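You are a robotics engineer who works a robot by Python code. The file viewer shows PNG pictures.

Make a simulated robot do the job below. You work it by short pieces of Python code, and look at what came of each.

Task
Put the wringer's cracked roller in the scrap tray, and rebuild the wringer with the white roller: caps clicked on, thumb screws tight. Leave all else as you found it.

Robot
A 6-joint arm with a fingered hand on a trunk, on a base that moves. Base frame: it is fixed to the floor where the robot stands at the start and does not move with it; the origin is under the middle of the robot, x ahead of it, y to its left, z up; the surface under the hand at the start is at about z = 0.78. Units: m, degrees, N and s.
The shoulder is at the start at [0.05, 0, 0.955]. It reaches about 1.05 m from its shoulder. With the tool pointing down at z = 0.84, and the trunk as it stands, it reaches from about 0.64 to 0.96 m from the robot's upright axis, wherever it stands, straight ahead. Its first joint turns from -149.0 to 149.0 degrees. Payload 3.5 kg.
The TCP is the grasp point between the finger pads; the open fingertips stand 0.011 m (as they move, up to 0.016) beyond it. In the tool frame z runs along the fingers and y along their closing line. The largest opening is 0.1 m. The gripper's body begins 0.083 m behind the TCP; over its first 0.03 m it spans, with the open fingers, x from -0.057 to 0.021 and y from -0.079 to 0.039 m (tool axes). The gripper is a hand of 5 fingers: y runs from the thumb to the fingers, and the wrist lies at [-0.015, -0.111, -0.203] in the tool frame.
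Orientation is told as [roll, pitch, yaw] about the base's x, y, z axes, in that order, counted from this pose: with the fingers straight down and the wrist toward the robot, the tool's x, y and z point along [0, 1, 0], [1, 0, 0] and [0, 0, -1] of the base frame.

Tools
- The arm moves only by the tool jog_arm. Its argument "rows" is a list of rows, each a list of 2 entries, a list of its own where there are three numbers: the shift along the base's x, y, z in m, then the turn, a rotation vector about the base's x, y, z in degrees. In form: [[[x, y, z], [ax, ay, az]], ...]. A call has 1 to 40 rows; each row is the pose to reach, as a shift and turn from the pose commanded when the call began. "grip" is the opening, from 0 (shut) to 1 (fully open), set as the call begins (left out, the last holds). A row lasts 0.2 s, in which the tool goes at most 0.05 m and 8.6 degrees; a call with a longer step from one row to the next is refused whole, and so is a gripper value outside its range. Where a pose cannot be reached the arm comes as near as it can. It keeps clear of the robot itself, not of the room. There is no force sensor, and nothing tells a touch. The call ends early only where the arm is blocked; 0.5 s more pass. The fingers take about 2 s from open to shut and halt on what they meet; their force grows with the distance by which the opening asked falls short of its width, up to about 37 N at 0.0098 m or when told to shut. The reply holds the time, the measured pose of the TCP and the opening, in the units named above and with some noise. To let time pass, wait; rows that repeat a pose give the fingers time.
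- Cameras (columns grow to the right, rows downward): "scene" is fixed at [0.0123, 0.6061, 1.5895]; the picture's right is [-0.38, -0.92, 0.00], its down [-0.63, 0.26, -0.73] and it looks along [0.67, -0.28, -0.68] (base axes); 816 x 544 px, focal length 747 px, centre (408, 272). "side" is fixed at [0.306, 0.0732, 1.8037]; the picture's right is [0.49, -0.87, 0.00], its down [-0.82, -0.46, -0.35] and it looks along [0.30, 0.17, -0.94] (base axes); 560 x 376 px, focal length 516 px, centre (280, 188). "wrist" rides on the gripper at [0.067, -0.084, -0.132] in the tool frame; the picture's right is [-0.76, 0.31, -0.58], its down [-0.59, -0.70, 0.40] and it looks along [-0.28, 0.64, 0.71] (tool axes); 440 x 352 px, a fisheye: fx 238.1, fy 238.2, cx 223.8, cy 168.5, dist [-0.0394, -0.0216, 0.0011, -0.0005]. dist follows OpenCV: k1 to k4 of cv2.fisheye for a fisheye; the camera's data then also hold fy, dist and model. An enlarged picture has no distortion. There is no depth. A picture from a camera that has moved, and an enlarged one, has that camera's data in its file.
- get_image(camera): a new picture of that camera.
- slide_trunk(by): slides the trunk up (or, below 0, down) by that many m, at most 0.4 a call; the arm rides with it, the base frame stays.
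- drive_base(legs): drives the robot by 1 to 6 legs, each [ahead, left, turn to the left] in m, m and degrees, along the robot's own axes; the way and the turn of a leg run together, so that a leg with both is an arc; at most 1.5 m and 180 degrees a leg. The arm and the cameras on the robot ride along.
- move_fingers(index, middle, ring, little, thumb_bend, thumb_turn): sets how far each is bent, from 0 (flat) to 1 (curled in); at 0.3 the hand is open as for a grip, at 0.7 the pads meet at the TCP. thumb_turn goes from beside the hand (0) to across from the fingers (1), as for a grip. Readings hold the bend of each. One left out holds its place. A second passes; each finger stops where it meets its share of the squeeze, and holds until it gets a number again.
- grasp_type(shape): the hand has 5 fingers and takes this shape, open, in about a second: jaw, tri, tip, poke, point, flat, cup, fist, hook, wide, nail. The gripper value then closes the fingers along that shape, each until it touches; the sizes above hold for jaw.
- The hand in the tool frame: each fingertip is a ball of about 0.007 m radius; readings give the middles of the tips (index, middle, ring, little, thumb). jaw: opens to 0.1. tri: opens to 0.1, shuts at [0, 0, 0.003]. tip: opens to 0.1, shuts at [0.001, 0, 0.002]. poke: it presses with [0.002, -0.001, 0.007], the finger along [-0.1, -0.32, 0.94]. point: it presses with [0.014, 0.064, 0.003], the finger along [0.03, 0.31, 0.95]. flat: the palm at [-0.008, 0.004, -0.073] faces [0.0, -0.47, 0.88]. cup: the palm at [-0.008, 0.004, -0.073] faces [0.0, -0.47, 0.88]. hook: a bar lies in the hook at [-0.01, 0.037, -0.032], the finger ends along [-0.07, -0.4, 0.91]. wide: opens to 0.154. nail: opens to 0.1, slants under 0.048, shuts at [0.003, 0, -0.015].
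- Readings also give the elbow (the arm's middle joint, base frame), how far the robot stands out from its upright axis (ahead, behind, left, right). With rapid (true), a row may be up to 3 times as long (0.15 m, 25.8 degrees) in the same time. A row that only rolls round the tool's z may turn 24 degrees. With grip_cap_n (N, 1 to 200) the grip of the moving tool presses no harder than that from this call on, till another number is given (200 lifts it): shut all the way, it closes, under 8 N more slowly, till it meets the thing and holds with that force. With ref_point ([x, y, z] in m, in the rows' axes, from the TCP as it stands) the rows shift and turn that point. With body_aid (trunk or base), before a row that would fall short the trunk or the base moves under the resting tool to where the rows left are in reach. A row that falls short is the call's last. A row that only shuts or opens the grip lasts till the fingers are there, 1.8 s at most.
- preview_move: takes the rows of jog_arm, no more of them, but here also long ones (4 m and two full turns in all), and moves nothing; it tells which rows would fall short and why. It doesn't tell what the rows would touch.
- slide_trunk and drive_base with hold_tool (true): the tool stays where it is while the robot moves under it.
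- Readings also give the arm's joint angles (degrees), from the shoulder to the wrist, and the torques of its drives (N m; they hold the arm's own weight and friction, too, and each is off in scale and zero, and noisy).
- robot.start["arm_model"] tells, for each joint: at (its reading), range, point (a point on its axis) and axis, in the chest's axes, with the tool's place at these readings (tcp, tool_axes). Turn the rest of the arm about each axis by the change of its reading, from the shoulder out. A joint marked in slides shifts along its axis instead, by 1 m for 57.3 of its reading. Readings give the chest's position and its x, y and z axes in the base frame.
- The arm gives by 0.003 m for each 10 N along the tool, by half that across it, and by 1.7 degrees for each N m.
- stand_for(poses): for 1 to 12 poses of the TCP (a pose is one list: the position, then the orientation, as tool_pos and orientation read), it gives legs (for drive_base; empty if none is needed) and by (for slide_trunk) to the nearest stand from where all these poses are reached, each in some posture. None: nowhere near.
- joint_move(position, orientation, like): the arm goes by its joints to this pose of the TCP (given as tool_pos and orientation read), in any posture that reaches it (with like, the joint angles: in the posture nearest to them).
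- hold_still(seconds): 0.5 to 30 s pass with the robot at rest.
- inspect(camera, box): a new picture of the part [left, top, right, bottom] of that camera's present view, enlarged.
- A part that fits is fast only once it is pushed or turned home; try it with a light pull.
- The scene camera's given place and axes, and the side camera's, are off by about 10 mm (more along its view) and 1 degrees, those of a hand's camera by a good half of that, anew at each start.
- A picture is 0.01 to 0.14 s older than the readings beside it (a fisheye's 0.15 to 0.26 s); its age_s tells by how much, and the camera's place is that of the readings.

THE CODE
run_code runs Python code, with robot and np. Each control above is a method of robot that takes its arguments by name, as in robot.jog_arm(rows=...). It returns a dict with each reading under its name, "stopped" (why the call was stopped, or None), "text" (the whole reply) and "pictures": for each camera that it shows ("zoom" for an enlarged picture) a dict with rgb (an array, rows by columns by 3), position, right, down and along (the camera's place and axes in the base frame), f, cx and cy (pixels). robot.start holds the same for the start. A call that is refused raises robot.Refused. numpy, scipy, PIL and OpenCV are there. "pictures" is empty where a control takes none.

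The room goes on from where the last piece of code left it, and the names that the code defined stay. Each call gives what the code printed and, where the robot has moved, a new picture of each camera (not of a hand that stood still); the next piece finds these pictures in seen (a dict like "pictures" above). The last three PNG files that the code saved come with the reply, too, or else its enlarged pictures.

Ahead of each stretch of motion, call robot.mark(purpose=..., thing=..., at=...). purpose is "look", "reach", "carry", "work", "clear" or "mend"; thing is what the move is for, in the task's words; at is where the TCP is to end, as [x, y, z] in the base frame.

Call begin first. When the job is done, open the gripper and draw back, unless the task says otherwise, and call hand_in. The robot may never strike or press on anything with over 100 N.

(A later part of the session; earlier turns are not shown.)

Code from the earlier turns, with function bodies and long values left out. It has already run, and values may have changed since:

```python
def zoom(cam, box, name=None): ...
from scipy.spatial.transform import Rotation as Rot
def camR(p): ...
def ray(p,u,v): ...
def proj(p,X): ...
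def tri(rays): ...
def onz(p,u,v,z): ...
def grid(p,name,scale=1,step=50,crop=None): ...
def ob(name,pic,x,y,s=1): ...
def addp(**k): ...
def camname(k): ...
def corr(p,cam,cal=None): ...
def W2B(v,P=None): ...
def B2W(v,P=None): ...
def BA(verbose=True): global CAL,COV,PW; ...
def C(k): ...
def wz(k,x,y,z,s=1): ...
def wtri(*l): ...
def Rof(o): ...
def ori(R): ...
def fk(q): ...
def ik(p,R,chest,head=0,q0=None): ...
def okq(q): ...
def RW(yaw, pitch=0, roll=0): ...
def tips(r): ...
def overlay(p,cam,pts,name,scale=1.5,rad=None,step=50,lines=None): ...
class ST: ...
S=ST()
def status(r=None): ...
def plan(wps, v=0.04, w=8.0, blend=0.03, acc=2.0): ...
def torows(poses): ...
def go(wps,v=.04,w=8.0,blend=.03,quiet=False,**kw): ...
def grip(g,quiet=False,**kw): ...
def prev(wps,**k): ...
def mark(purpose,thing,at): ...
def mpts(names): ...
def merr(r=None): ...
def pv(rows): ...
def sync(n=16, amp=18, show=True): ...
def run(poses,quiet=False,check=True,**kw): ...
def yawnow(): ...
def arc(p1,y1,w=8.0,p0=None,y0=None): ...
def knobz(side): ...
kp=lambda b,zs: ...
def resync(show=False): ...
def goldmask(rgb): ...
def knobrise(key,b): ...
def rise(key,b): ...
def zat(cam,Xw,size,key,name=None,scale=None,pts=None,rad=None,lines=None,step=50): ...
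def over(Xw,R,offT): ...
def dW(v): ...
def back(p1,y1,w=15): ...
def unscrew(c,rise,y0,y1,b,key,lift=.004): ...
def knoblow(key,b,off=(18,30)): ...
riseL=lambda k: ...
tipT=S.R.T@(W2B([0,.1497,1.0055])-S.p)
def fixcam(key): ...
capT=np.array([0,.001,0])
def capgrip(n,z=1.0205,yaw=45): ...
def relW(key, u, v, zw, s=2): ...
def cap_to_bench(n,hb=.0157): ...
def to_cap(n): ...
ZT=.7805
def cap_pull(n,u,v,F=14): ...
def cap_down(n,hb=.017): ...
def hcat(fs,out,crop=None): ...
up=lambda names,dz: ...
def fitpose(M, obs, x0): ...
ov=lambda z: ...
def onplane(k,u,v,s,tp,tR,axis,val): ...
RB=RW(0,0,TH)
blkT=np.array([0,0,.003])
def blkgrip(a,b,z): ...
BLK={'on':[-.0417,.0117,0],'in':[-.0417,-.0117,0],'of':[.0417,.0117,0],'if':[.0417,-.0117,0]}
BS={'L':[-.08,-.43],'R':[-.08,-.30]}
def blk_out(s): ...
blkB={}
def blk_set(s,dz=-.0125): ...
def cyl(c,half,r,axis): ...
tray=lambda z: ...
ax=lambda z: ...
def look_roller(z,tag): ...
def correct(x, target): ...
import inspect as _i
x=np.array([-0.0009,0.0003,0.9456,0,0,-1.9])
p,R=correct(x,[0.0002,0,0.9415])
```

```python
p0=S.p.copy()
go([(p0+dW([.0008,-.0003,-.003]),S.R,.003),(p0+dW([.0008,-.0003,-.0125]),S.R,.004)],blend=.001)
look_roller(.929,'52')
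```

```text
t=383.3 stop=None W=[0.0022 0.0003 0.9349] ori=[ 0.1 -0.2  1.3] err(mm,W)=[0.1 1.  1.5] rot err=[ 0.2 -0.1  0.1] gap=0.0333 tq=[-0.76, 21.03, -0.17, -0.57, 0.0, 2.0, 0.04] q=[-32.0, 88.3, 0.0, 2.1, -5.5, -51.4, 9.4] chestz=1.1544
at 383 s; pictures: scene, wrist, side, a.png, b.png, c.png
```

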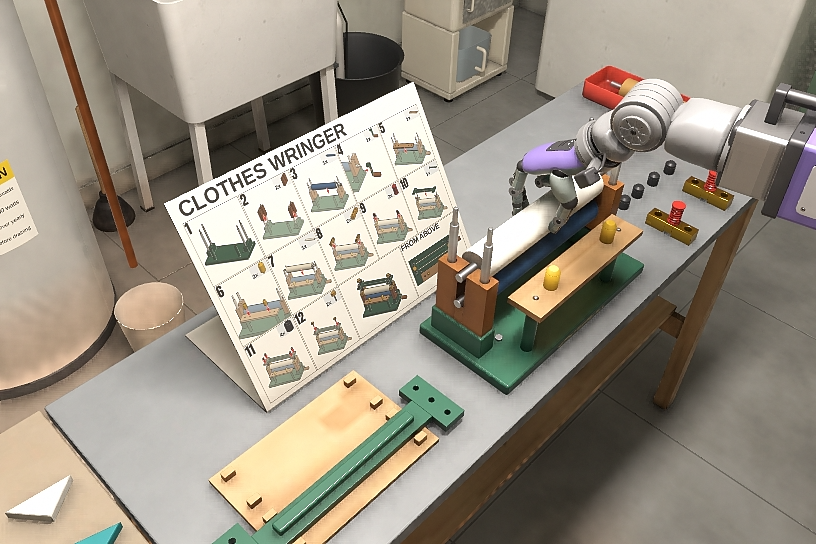

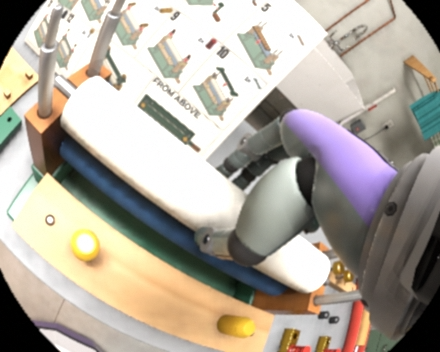

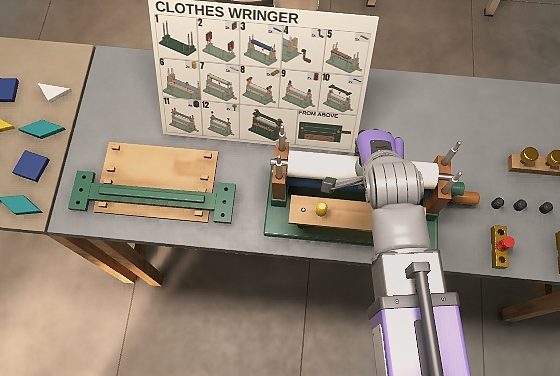

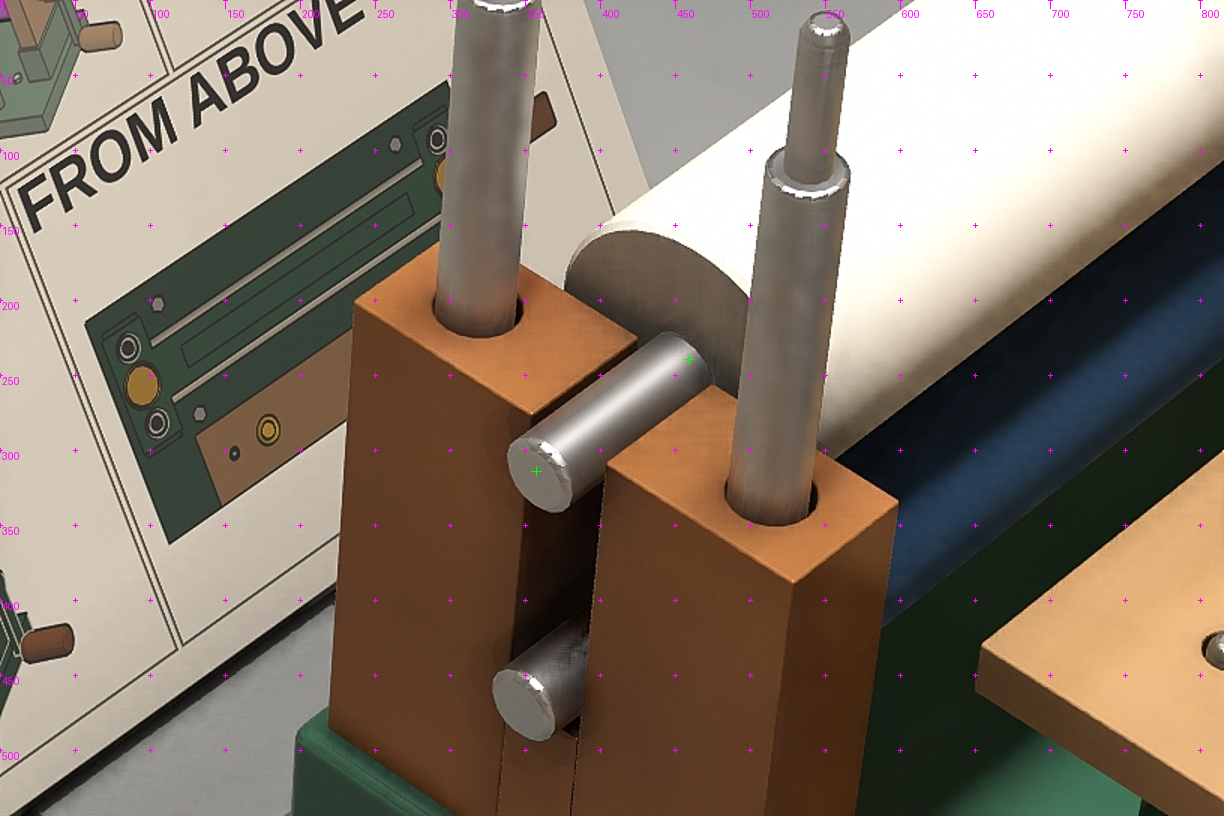

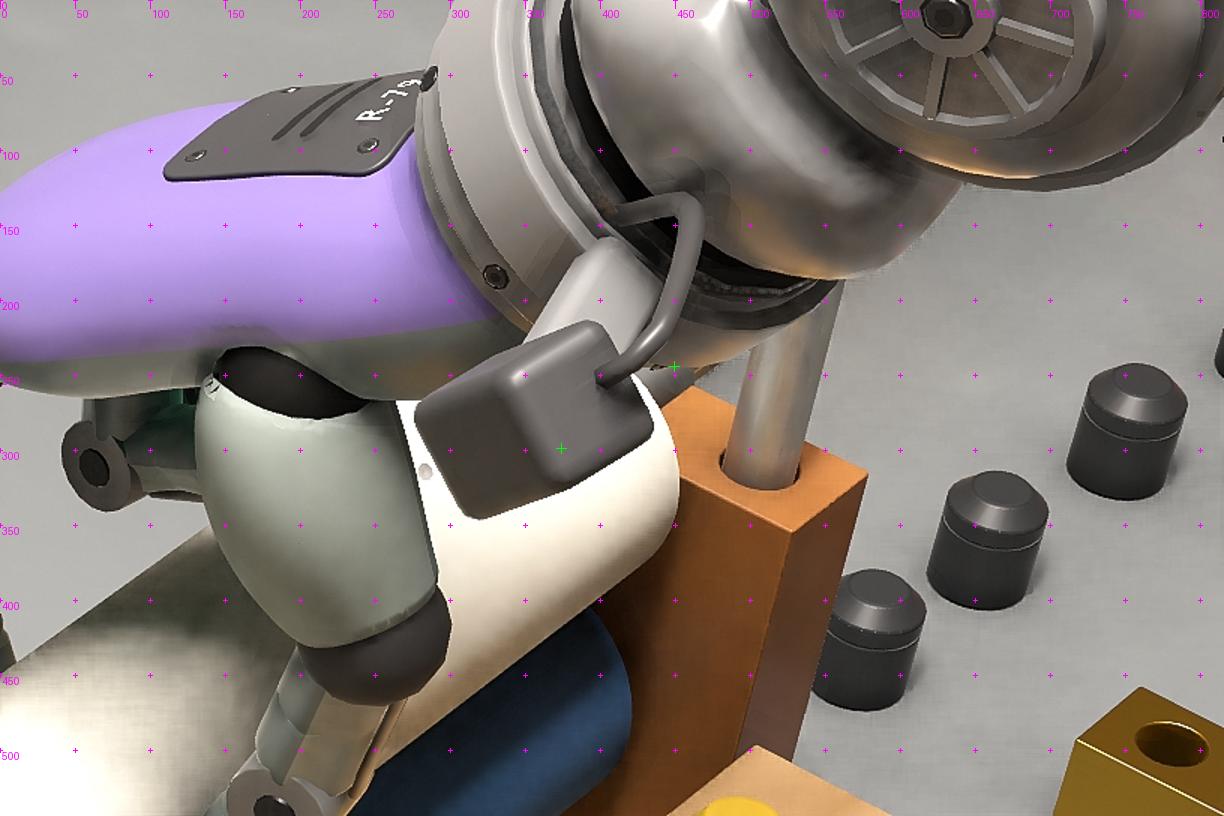

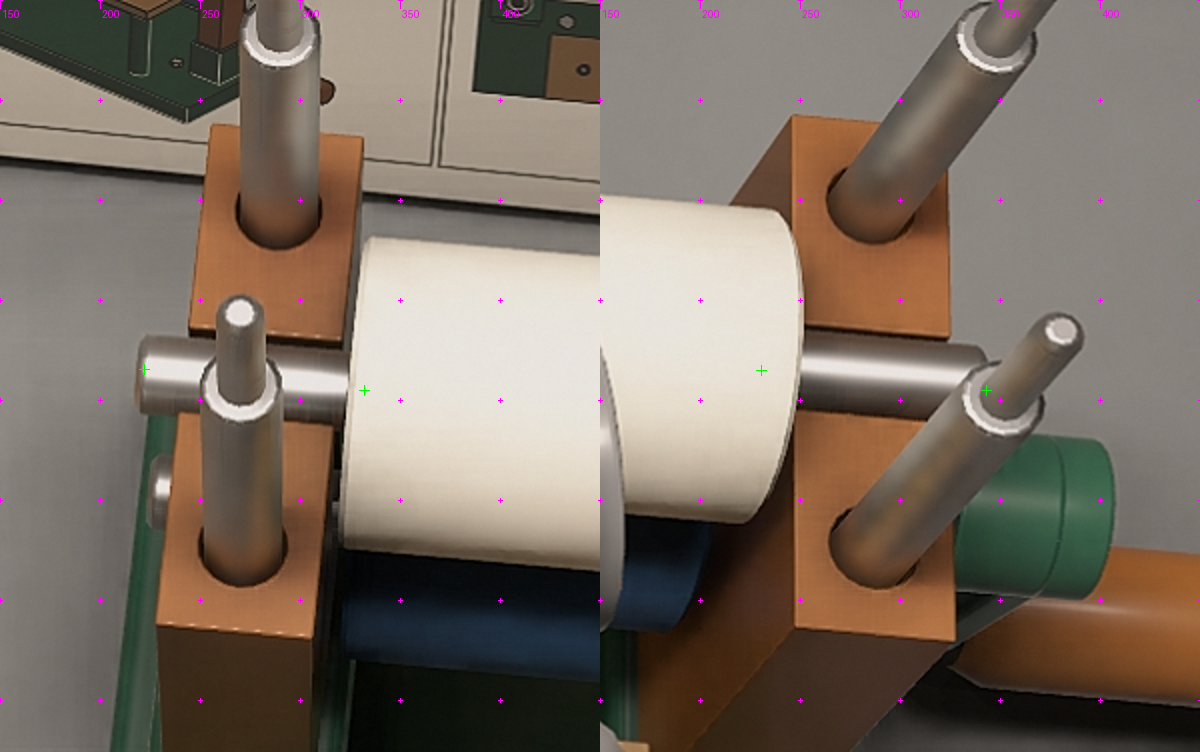

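```python
p0=S.p.copy()
go([(p0+dW([0,0,-.003]),S.R,.003)],blend=.001)
zat('scene',[0,.15,.929],136,'scL53','a.png',pts=ax(.929))
```

```text
t=384.1 stop=None W=[0.0021 0.0001 0.9346] ori=[ 0.1 -0.2  1.3] err(mm,W)=[-0.1  0.8  4.2] rot err=[ 0.2 -0.1  0.1] gap=0.0336 tq=[-1.19, 16.16, -0.21, -0.72, 0.07, 0.8, 0.04] q=[-32.0, 88.2, 0.0, 2.1, -5.5, -51.2, 9.5] chestz=1.1542
at 384 s; pictures: scene, wrist, side, a.png
```

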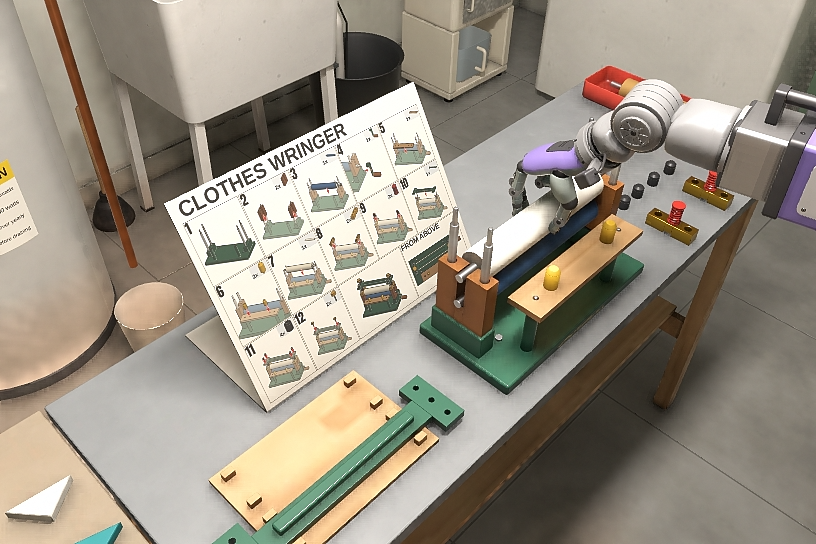

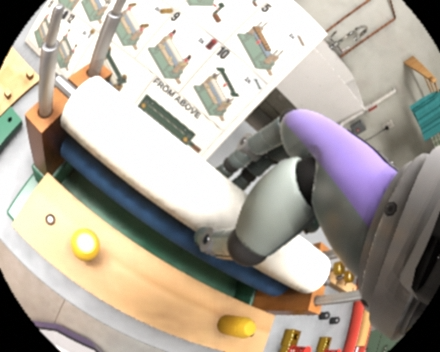

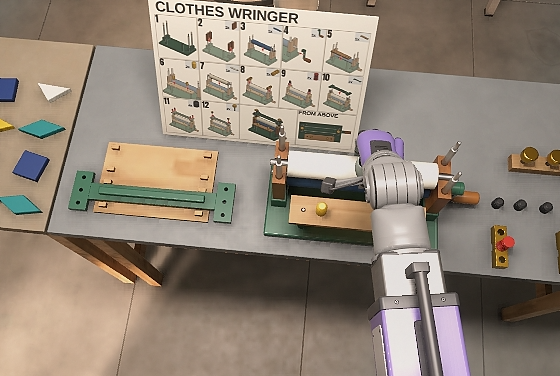

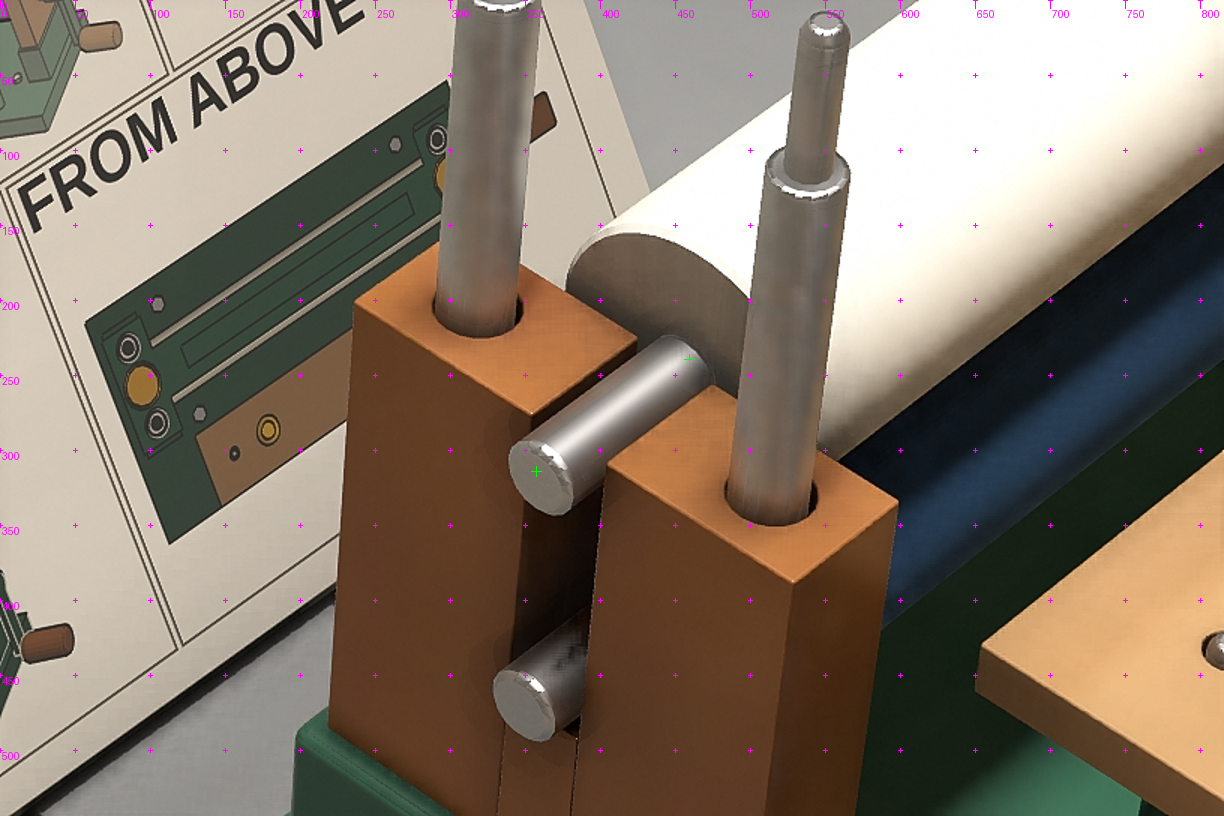

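```python
print(BS, BLK, blkT, capT, tipT)
for s in 'RL': print(s,[ (B2W(x[0]) if isinstance(x,tuple) else x) for x in [blkB[s]]], type(blkB[s]), len(blkB[s]))
zat('scene',[-.082,-.366,.80],136,'scB54','a.png')
zat('side',[-.082,-.301,.80],93,'siBR54','b.png')
zat('side',[-.082,-.431,.80],93,'siBL54','c.png')
```

```text
{'L': [-0.08, -0.43], 'R': [-0.08, -0.3]} {'on': [-0.0417, 0.0117, 0], 'in': [-0.0417, -0.0117, 0], 'of': [0.0417, 0.0117, 0], 'if': [0.0417, -0.0117, 0]} [0.    0.    0.003] [0.    0.001 0.   ] [-0.     -0.0003  0.0555]
R [array([-0.0798, -0.3013,  0.7985])] <class 'tuple'> 2
L [array([-0.08  , -0.4313,  0.7959])] <class 'tuple'> 2
at 384 s; pictures: a.png, b.png, c.png
```

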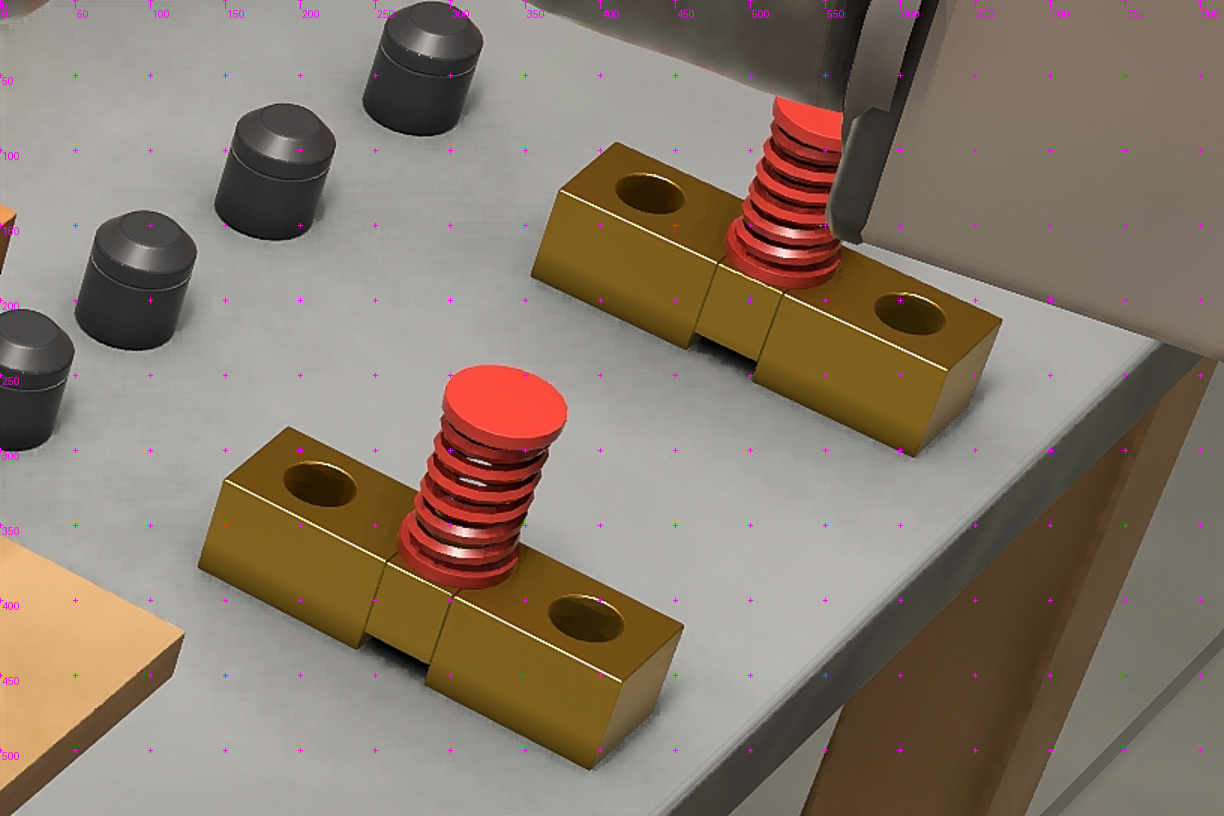

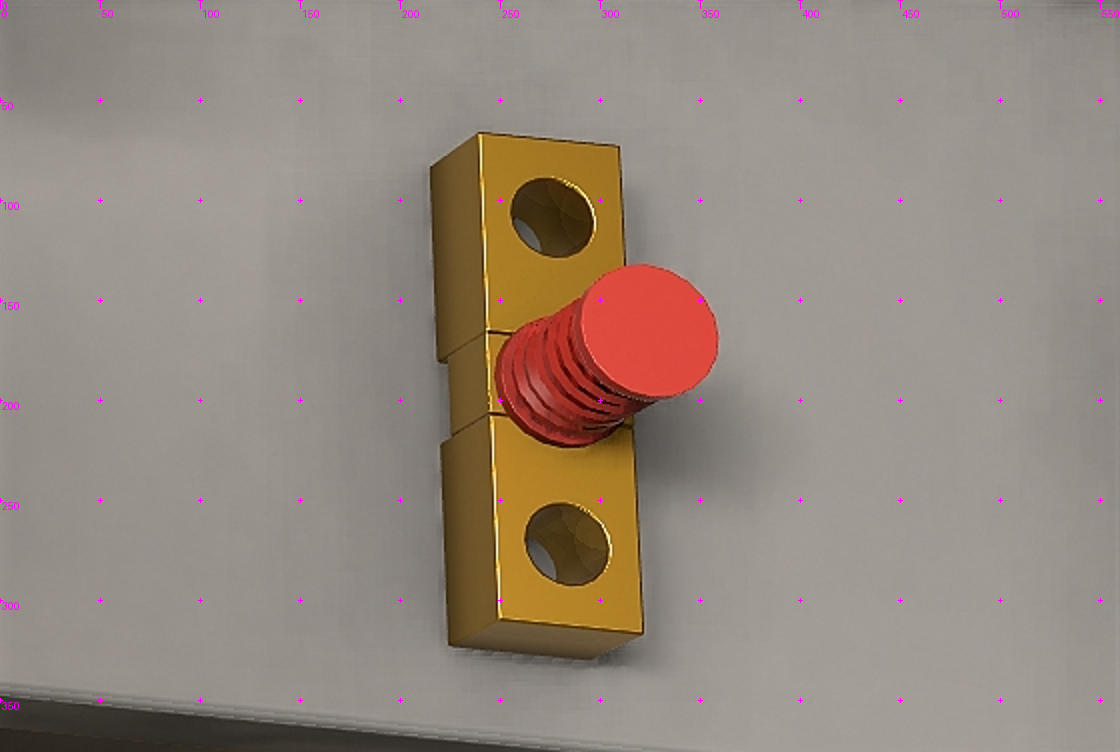

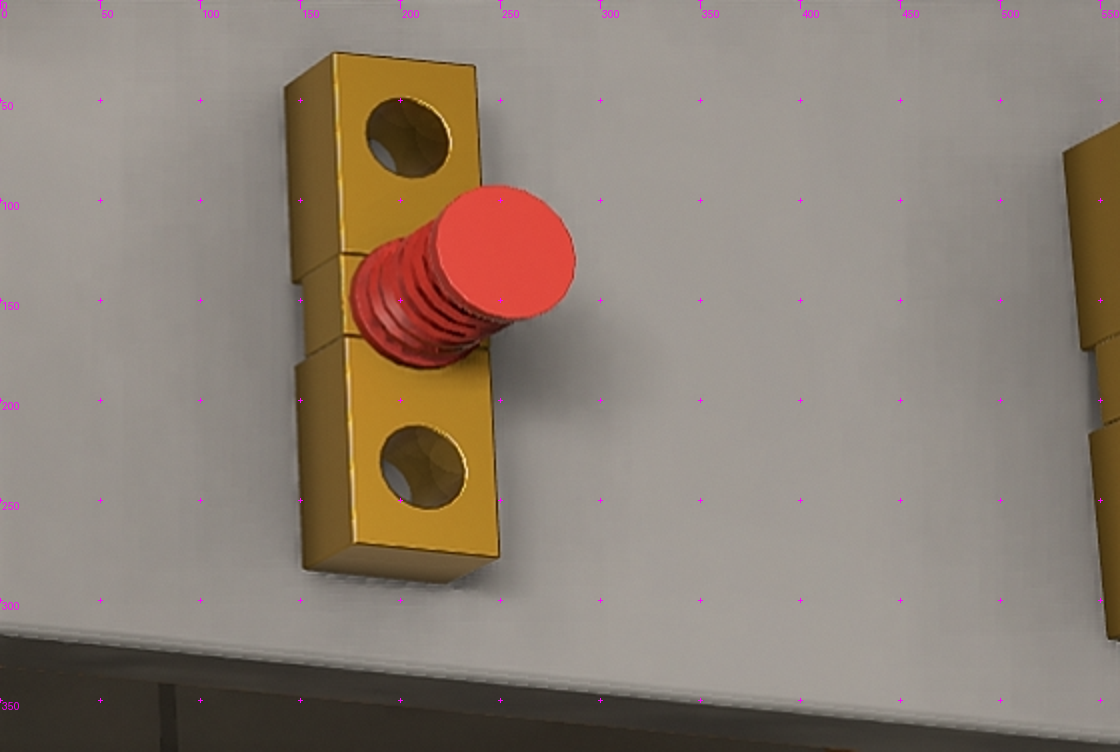

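```python
BLK['hf']=[.028,0,0]; BLK['hn']=[-.028,0,0]
xR=fitpose(BLK,[('of','scB54',226,480,1.5),('if','scB54',289,427,1.5),('on','scB54',622,682,1.5),('in','scB54',684,626,1.5),('hf','scB54',320,484,1.5),('hn','scB54',586,618,1.5),
 ('of','siBR54',482,133,2),('if','siBR54',620,146,2),('on','siBR54',500,618,2),('in','siBR54',643,633,2),('hf','siBR54',553,217,2),('hn','siBR54',568,544,2)],[-.082,-.301,.8025])
for k,l in (('L',[(560,191),(616,142),(948,370),(1002,320),(650,193),(910,313)]),('R',[(226,480),(289,427),(622,682),(684,626),(320,484),(586,618)])):
    P=np.array([wz('scB54',u,v,xR[2],1.5) for u,v in l]); print(k,P[:4].mean(0),P[4:].mean(0),np.degrees(np.arctan2(*(P[4]-P[5])[[1,0]])))
print(B2W(blkgrip(xR[0],xR[1],ZT+.0135)))
print(np.round([B2W(t) for t in tips(S.r)],4))
for s in 'RL': print(Rot.from_matrix(blkB[s][1]@RB.T).as_rotvec(degrees=True))
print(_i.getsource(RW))
```

```text
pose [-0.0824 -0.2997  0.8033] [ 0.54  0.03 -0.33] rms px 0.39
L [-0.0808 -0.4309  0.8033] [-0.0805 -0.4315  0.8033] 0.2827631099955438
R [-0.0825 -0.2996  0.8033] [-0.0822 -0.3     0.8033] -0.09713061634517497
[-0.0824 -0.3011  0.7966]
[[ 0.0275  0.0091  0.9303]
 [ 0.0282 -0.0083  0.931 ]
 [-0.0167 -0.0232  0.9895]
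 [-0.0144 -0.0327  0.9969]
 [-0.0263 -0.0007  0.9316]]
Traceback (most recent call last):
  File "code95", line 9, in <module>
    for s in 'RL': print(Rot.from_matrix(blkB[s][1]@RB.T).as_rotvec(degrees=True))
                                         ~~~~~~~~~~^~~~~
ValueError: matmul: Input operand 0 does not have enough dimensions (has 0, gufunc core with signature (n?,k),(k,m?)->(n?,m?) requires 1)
at 384 s; pictures: none, as the robot has not moved
```

```python
print(blkB)
for i,(p,R,r) in enumerate(S.log):
    e=Rot.from_matrix(R@RB.T).magnitude()
    if np.degrees(e)<8:
        t=np.array([B2W(x) for x in tips(r)])
        print(i,r['clock'],np.round(B2W(p),4),np.round(Rot.from_matrix(R@RB.T).as_rotvec(degrees=True),1),'gap',r['finger_gap'],'idx',t[0],'mid',t[1],'th',t[4],'tq2',r['joint torques'][1])
```

```text
{'L': (array([ 0.7889, -0.3155,  0.7959]), {'stopped': None, 'text': "clock: 323.9\ntool_pos: [0.7896, -0.3175, 0.7991]\norientation: [27.5, -0.3, 23.3]\nfinger_gap: 0.0781\nshape: tri\nbend: [0.38, 0.38, 1.0, 1.0, 0.4, 0.99]\nfingertips: [[0.0087, 0.0469, 0.0024], [-0.0095, 0.0466, 0.0032], [-0.0234, -0.0198, -0.0553], [-0.0322, -0.0171, -0.0618], [0.0006, -0.0459, 0.003]]\njoint angles: [22.7, 73.5, 0.0, 9.3, 47.5, -69.7, -52.6]\njoint torques: [-0.54, 16.63, 0.23, -8.39, 0.44, -0.33, 0.04]\nelbow: [0.6416, -0.4204, 0.9991]\njoints allow a turn about the tool's z of: [160.0, -30.0]\ntrunk travel left (down, up): [-0.65, 0.06]\nrobot x, y, heading: [0.11, -0.2188, -0.1]\nstands out: [0.755, 0.346, 0.317, 0.317]\nchest position: [0.1105, -0.2212, 1.1537]\nchest axes: [[1.0, -0.0017, -0.0008], [0.0017, 1.0, -0.0001], [0.0008, 0.0001, 1.0]]", 'clock': 323.9, 'tool_pos': [0.7896, -0.3175, 0.7991], 'orientation': [27.5, -0.3, 23.3], 'finger_gap': 0.0781, 'shape':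 'tri', 'bend': [0.38, 0.38, 1.0, 1.0, 0.4, 0.99], 'fingertips': [[0.0087, 0.0469, 0.0024], [-0.0095, 0.0466, 0.0032], [-0.0234, -0.0198, -0.0553], [-0.0322, -0.0171, -0.0618], [0.0006, -0.0459, 0.003]], 'joint angles': [22.7, 73.5, 0.0, 9.3, 47.5, -69.7, -52.6], 'joint torques': [-0.54, 16.63, 0.23, -8.39, 0.44, -0.33, 0.04], 'elbow': [0.6416, -0.4204, 0.9991], "joints allow a turn about the tool's z of": [160.0, -30.0], 'trunk travel left (down, up)': [-0.65, 0.06], 'robot x, y, heading': [0.11, -0.2188, -0.1], 'stands out': [0.755, 0.346, 0.317, 0.317], 'chest position': [0.1105, -0.2212, 1.1537], 'chest axes': [[1.0, -0.0017, -0.0008], [0.0017, 1.0, -0.0001], [0.0008, 0.0001, 1.0]], 'pictures': {}}), 'R': (array([ 0.7377, -0.196 ,  0.7985]), {'stopped': None, 'text': "clock: 339.8\ntool_pos: [0.7364, -0.1953, 0.7987]\norientation: [28.3, 0.1, 23.1]\nfinger_gap: 0.0761\nshape: tri\nbend: [0.41, 0.4, 1.0, 1.0, 0.38, 0.99]\nfingertips: [[0.0074, 0.0445, 0.0032], [-0.0089, 0.045, 0.0043], [-0.0219, -0.0199, -0.0545], [-0.0311, -0.0167, -0.0633], [0.0001, -0.0498, 0.003]]\njoint angles: [12.8, 71.0, 0.0, 4.7, 48.7, -61.5, -47.2]\njoint torques: [-0.36, 16.79, 0.46, -9.4, 1.06, 0.22, 0.1]\nelbow: [0.5869, -0.3158, 1.0038]\njoints allow a turn about the tool's z of: [160.0, -100.0]\ntrunk travel left (down, up): [-0.65, 0.06]\nrobot x, y, heading: [0.11, -0.2188, -0.1]\nstands out: [0.702, 0.346, 0.317, 0.317]\nchest position: [0.111, -0.2204, 1.1528]\nchest axes: [[1.0, -0.0017, -0.0008], [0.0017, 1.0, -0.0005], [0.0008, 0.0005, 1.0]]", 'clock': 339.8, 'tool_pos': [0.7364, -0.1953, 0.7987], 'orientation': [28.3, 0.1, 23.1], 'finger_gap': 0.0761, 'shape': 'tri', 'bend': [0.41, 0.4, 1.0, 1.0, 0.38, 0.99], 'fingertips': [[0.0074, 0.0445, 0.0032], [-0.0089, 0.045, 0.0043], [-0.0219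, -0.0199, -0.0545], [-0.0311, -0.0167, -0.0633], [0.0001, -0.0498, 0.003]], 'joint angles': [12.8, 71.0, 0.0, 4.7, 48.7, -61.5, -47.2], 'joint torques': [-0.36, 16.79, 0.46, -9.4, 1.06, 0.22, 0.1], 'elbow': [0.5869, -0.3158, 1.0038], "joints allow a turn about the tool's z of": [160.0, -100.0], 'trunk travel left (down, up)': [-0.65, 0.06], 'robot x, y, heading': [0.11, -0.2188, -0.1], 'stands out': [0.702, 0.346, 0.317, 0.317], 'chest position': [0.111, -0.2204, 1.1528], 'chest axes': [[1.0, -0.0017, -0.0008], [0.0017, 1.0, -0.0005], [0.0008, 0.0005, 1.0]], 'pictures': {}})}
112 311.0 [0.     0.1488 0.9876] [ 0. -0. -0.] gap 0.0999 idx [0.0542 0.1574 0.9938] mid [0.0564 0.1441 0.9821] th [-0.0591  0.1508  0.9868] tq2 16.37
113 312.6 [0.0005 0.1484 0.9468] [ 0. -0. -0.] gap 0.0999 idx [0.0555 0.1561 0.9529] mid [0.0575 0.1427 0.9412] th [-0.0578  0.1507  0.9463] tq2 16.99
114 314.1 [0.0005 0.1484 0.9454] [0. 0. 0.] gap 0.0816 idx [0.0482 0.1565 0.9492] mid [0.0468 0.1408 0.9394] th [-0.0461  0.1499  0.9443] tq2 15.49
115 315.3 [0.0005 0.1484 0.9574] [ 0. -0. -0.] gap 0.0812 idx [0.0469 0.1577 0.9582] mid [0.0464 0.1417 0.9483] th [-0.0466  0.1503  0.952 ] tq2 18.68
116 322.8 [-0.08   -0.4314  0.8086] [ 0. -0. -0.] gap 0.0781 idx [-0.0327 -0.4216  0.812 ] mid [-0.0331 -0.4373  0.8027] th [-0.1262 -0.4287  0.8064] tq2 19.62
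117 323.9 [-0.08   -0.4313  0.7959] [ 0. -0. -0.] gap 0.0781 idx [-0.0333 -0.4246  0.8012] mid [-0.0335 -0.4403  0.7921] th [-0.126  -0.4315  0.7965] tq2 16.63
118 326.3 [-0.08   -0.4313  0.7959] [ 0. -0. -0.] gap 0.0994 idx [-0.0258 -0.4217  0.8001] mid [-0.0238 -0.4355  0.7885] th [-0.1388 -0.4284  0.7938] tq2 18.79
119 331.2 [-0.     -0.1516  0.9476] [ 0. -0. -0.] gap 0.0994 idx [ 0.0559 -0.1435  0.9515] mid [ 0.0575 -0.1571  0.9392] th [-0.0574 -0.15    0.9445] tq2 16.19
120 333.1 [ 0.     -0.1516  0.9475] [-0.3 -0.3  0.1] gap 0.0758 idx [ 0.0467 -0.1422  0.9498] mid [ 0.0467 -0.1575  0.9407] th [-0.0461 -0.15    0.946 ] tq2 15.24
121 338.8 [-0.08   -0.3014  0.8086] [ 0. -0. -0.] gap 0.0744 idx [-0.0359 -0.2922  0.8083] mid [-0.036  -0.3062  0.7993] th [-0.1282 -0.2974  0.8056] tq2 18.62
122 339.8 [-0.0798 -0.3013  0.7985] [ 0. -0. -0.] gap 0.0761 idx [-0.0362 -0.2922  0.7993] mid [-0.0358 -0.3061  0.7906] th [-0.1305 -0.2985  0.7962] tq2 16.79
123 341.4 [-0.0798 -0.3013  0.7985] [ 0. -0. -0.] gap 0.1002 idx [-0.0235 -0.2957  0.8022] mid [-0.0227 -0.3086  0.7919] th [-0.1375 -0.3009  0.7968] tq2 16.1
124 342.9 [-0.0798 -0.3013  0.8835] [ 0. -0. -0.] gap 0.1002 idx [-0.0261 -0.2951  0.8856] mid [-0.0253 -0.308   0.8754] th [-0.1401 -0.3003  0.8801] tq2 16.69
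at 384 s; pictures: none, as the robot has not moved
```

```python
mark('clear','white roller',W2B([0,0,1.0]))
run([(S.p+[0,0,.002],S.R)],quiet=True,grip=.55)
resync(True)
tg=blkgrip(-.0824,-.2997,ZT+.0135)
mark('reach','right bearing block with its spring',tg)
go([(W2B([0,0,1.0]),RW(1)),(W2B([-.02,-.05,1.075]),RW(0,0,8)),(W2B([-.082,-.29,1.06]),RB),(tg+[0,0,.07],RB),(tg+[0,0,.022],RB,.02)],v=.045,blend=.05,grip=1.0)
print(np.round([B2W(t) for t in tips(S.r)],4))
zat('scene',[-.082,-.30,.81],136,'scB55','a.png',pts=list(tips(S.r)))
zat('side',[-.082,-.30,.81],93,'siB55','b.png',pts=list(tips(S.r)))
```

```text
resync [-0.1 -0.2  0.2] [ 0.2 -0.1  0.2]
t=389.7 stop=None W=[-0.0845 -0.3022  0.8195] ori=[28.1  0.2  0. ] err(mm,W)=[-2.1 -1.1  0.9] rot err=[0.  0.2 0. ] gap=0.0999 tq=[-0.8, 15.53, 0.29, -7.97, 0.8, 0.22, 0.2] q=[13.0, 73.1, 0.0, 4.2, 47.7, -63.1, -45.7] chestz=1.1543
[[-0.0302 -0.2944  0.8234]
 [-0.0275 -0.3079  0.8121]
 [-0.1015 -0.3423  0.8441]
 [-0.1003 -0.3557  0.8465]
 [-0.1424 -0.3008  0.817 ]]
at 390 s; pictures: scene, wrist, side, a.png, b.png
```

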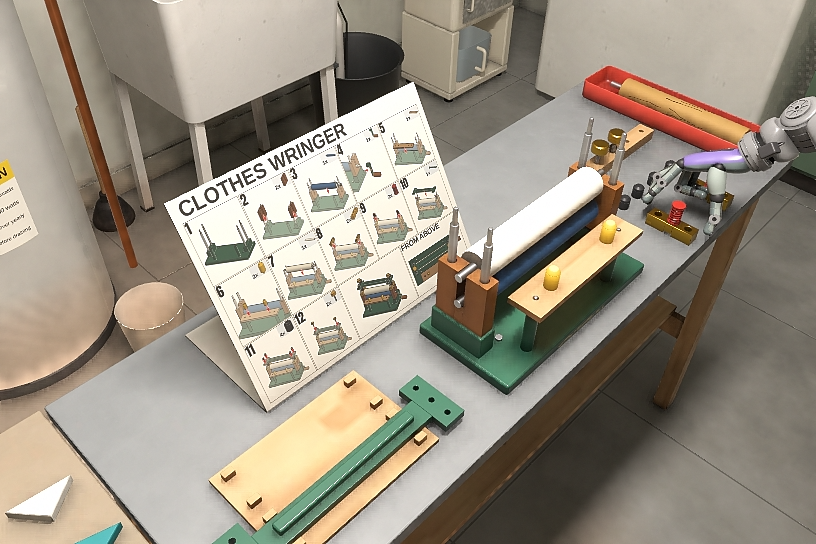

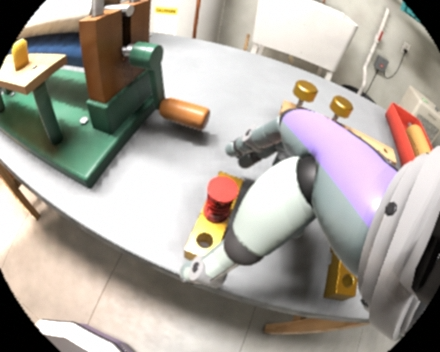

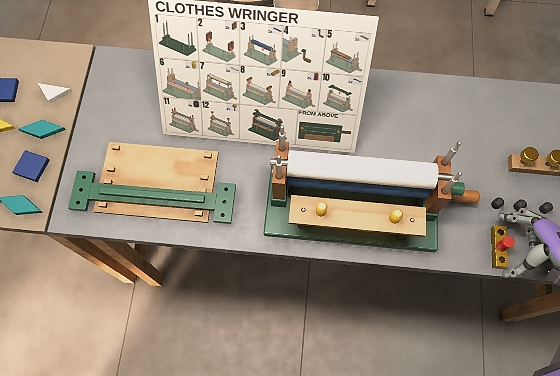

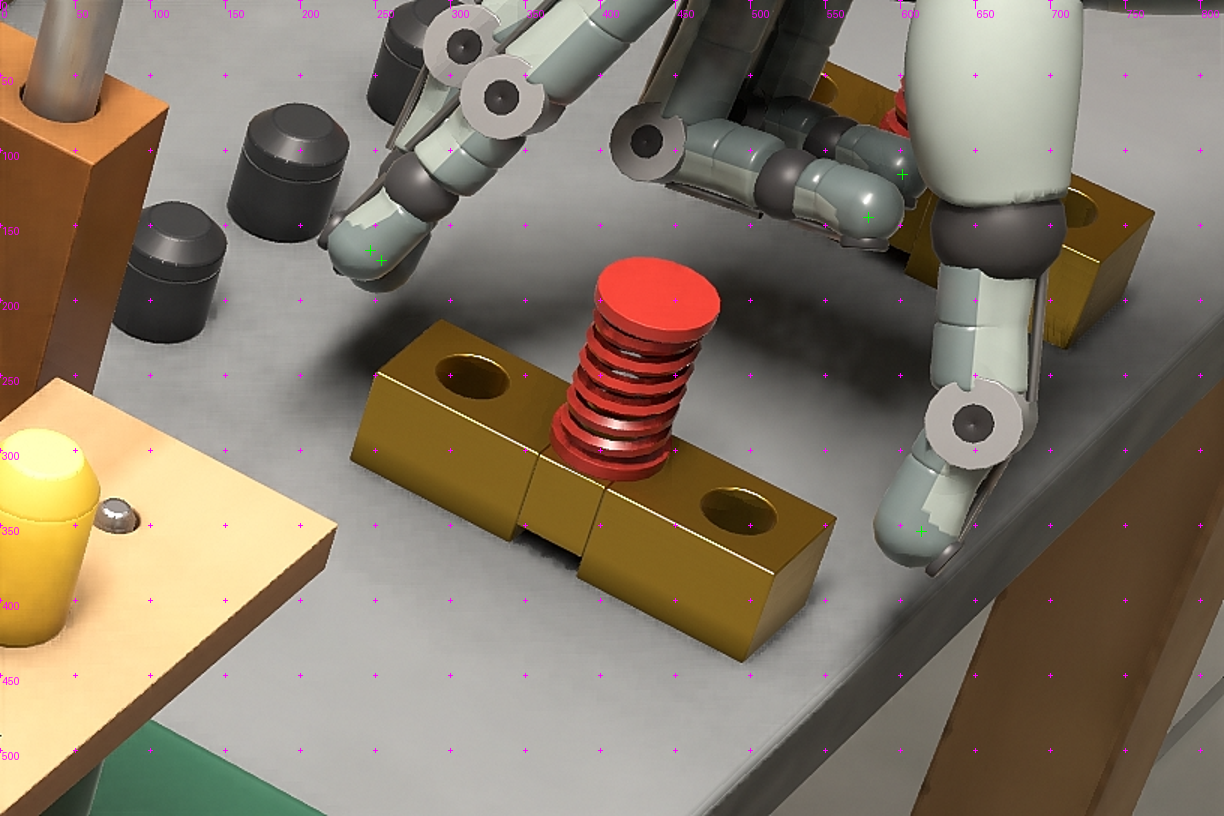

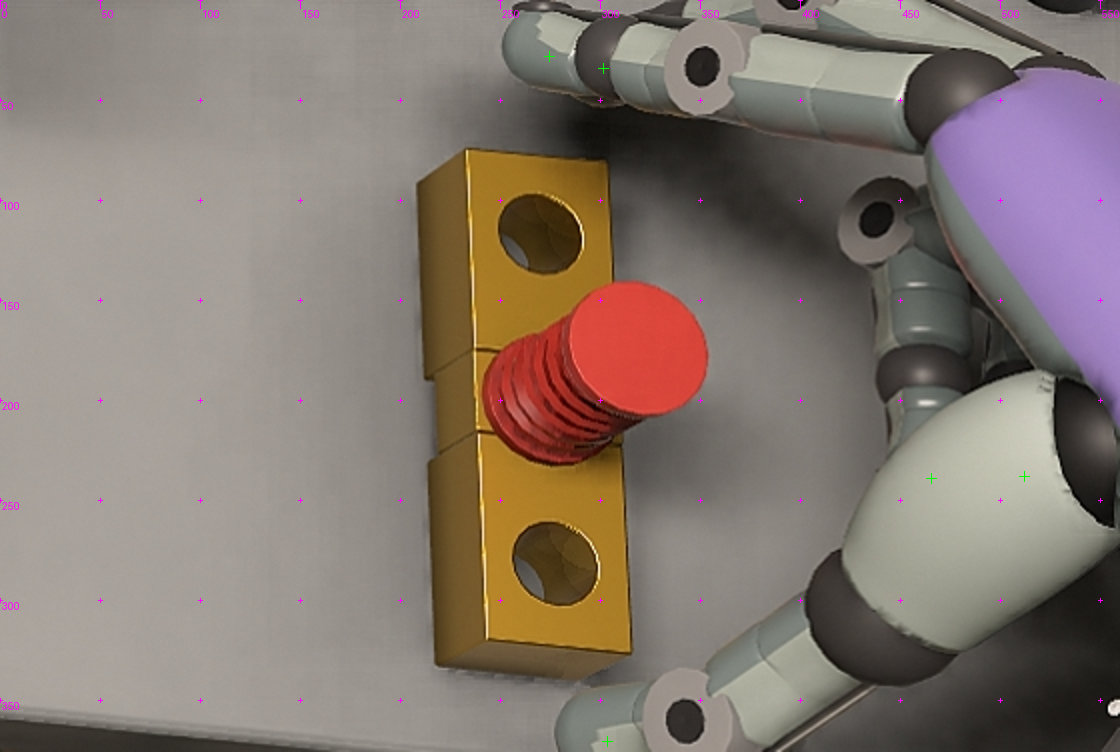

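```python
i_=wtri(('scB55',364,247,1.5),('siB55',541,48,2)); t_=wtri(('scB55',915,523,1.5),('siB55',598,735,2)); print(i_,t_)
print(wtri(('scB55',472,376,1.5),('siB55',541,233,2)),wtri(('scB55',738,511,1.5),('siB55',556,563,2)))
print(wtri(('scB55',658,292,1.5),('siB55',639,347,2)))
```

```text
(array([-0.0294, -0.2924,  0.8248]), array([0.1, 0.1])) (array([-0.1419, -0.298 ,  0.8201]), array([0.3, 0.3]))
(array([-0.0543, -0.2996,  0.8037]), array([0.1, 0.1])) (array([-0.1103, -0.2994,  0.8035]), array([0.1, 0.1]))
(array([-0.0832, -0.2994,  0.8399]), array([0.2, 0.2]))
at 390 s; pictures: none, as the robot has not moved
```

```python
p=S.p+dW([.002,-.0012,-.0235])
go([(p,RB,.012)])
run([(p,RB)]*5,grip=.6,grip_cap_n=20)
print(np.round([B2W(t) for t in tips(S.r)],4))
zat('scene',[-.082,-.30,.81],136,'scB56','a.png')
zat('side',[-.082,-.30,.81],93,'siB56','b.png')
```

```text
t=390.7 stop=None W=[-0.0796 -0.3017  0.7961] ori=[28.2  0.2  0.1] err(mm,W)=[0.8 0.6 1. ] rot err=[0.1 0.3 0.1] gap=0.0999 tq=[-0.83, 17.06, 0.84, -8.34, 0.65, 0.14, 0.18] q=[12.9, 70.8, 0.0, 4.8, 48.6, -61.5, -47.5] chestz=1.1543
t=393.0 stop=None W=[-0.0798 -0.3018  0.7966] ori=[28.1  0.1  0. ] err(mm,W)=[0.6 0.5 1.5] rot err=[0.1 0.1 0. ] gap=0.0781 tq=[-1.33, 15.96, -0.36, -8.24, 0.9, 0.16, 0.1] q=[13.0, 70.8, 0.0, 4.8, 48.7, -61.5, -47.6] chestz=1.1543
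[[-0.0334 -0.2928  0.7981]
 [-0.0355 -0.3072  0.7893]
 [-0.0993 -0.3484  0.8339]
 [-0.0968 -0.3592  0.8362]
 [-0.1273 -0.3003  0.7936]]
at 393 s; pictures: scene, wrist, side, a.png, b.png
```

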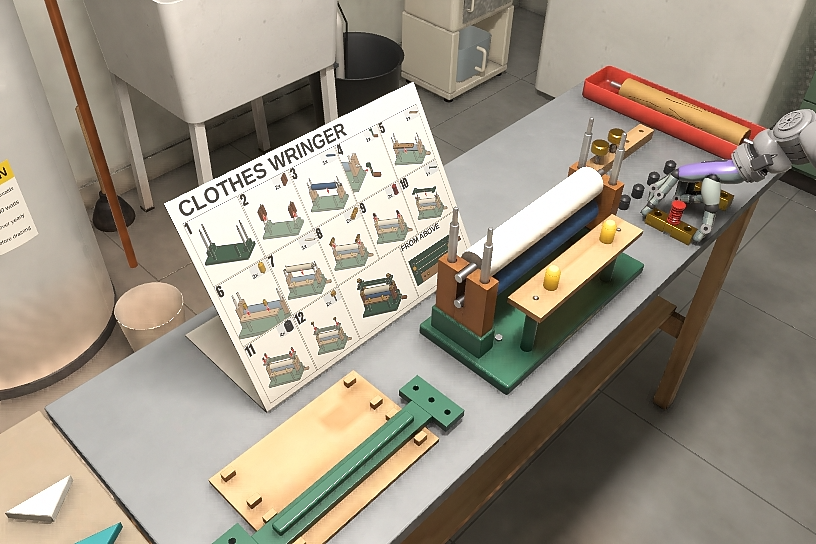

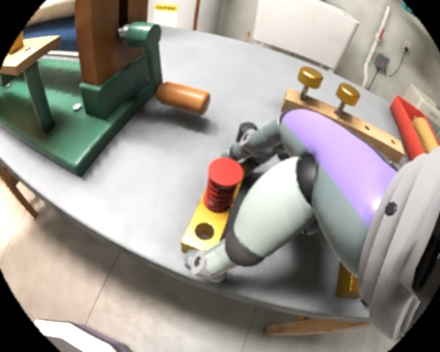

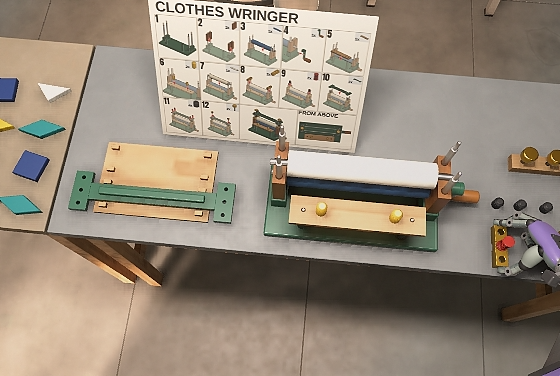

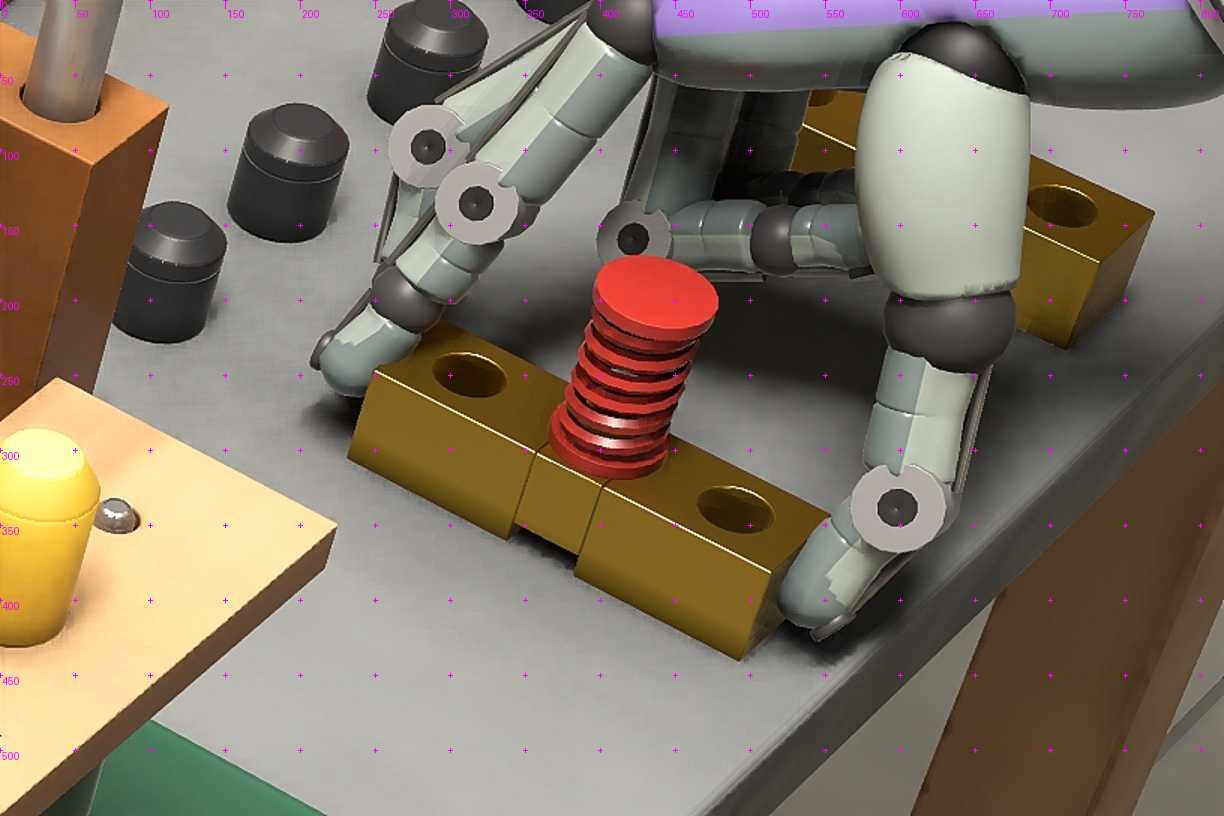

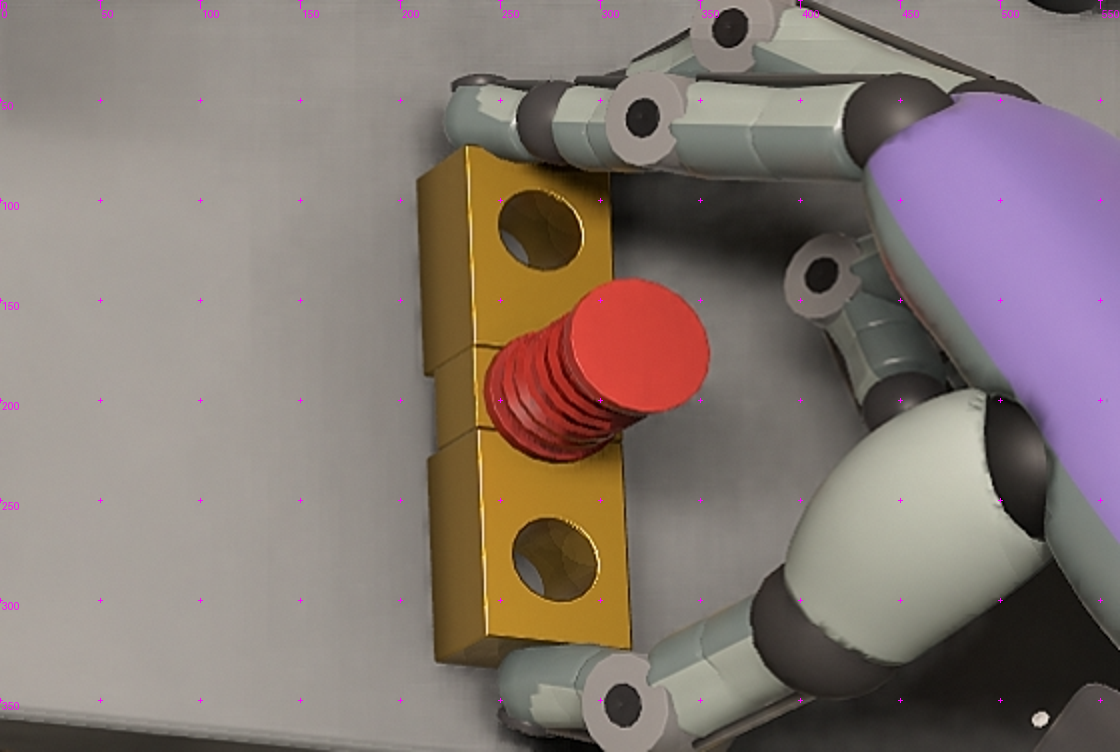

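```python
p0=S.p.copy(); offR=B2W(p0)-np.array([-.0818,-.2995,.8035])   # TCP minus block top centre
print(offR)
tg=W2B(np.array([0,-.1502,1.048])+offR)
mark('carry','right bearing block with its spring',W2B(np.array([0,-.1502,.9535])+offR))
go([(p0+[0,0,.02],RB,.02),(W2B([-.07,-.29,1.0]),RB),(W2B([-.02,-.20,1.07]),RB),(tg+[0,0,.02],RB,.03),(tg,RB,.012)],v=.04,blend=.04)
def look_blk(b,z,tag):
    pts=[W2B([a,b,z]) for a in (-.028,.028)]
    zat('scene',[0,b,z-.01],136,'sc'+tag,'a.png',pts=pts); zat('side',[0,b,z-.01],93,'si'+tag,'b.png',pts=pts)
look_blk(-.1502,1.048,'57')
```

```text
[ 0.0014 -0.0028 -0.0084]
t=396.9 stop=None W=[ 0.0003 -0.154   1.039 ] ori=[28.1  0.2  0. ] err(mm,W)=[-1.1 -1.  -0.6] rot err=[0.  0.2 0. ] gap=0.0781 tq=[0.09, 18.97, 0.44, 2.43, 1.17, 0.92, 0.19] q=[-5.3, 96.2, 0.0, 3.4, 35.9, -68.0, -13.8] chestz=1.1543
at 397 s; pictures: scene, wrist, side, a.png, b.png
```

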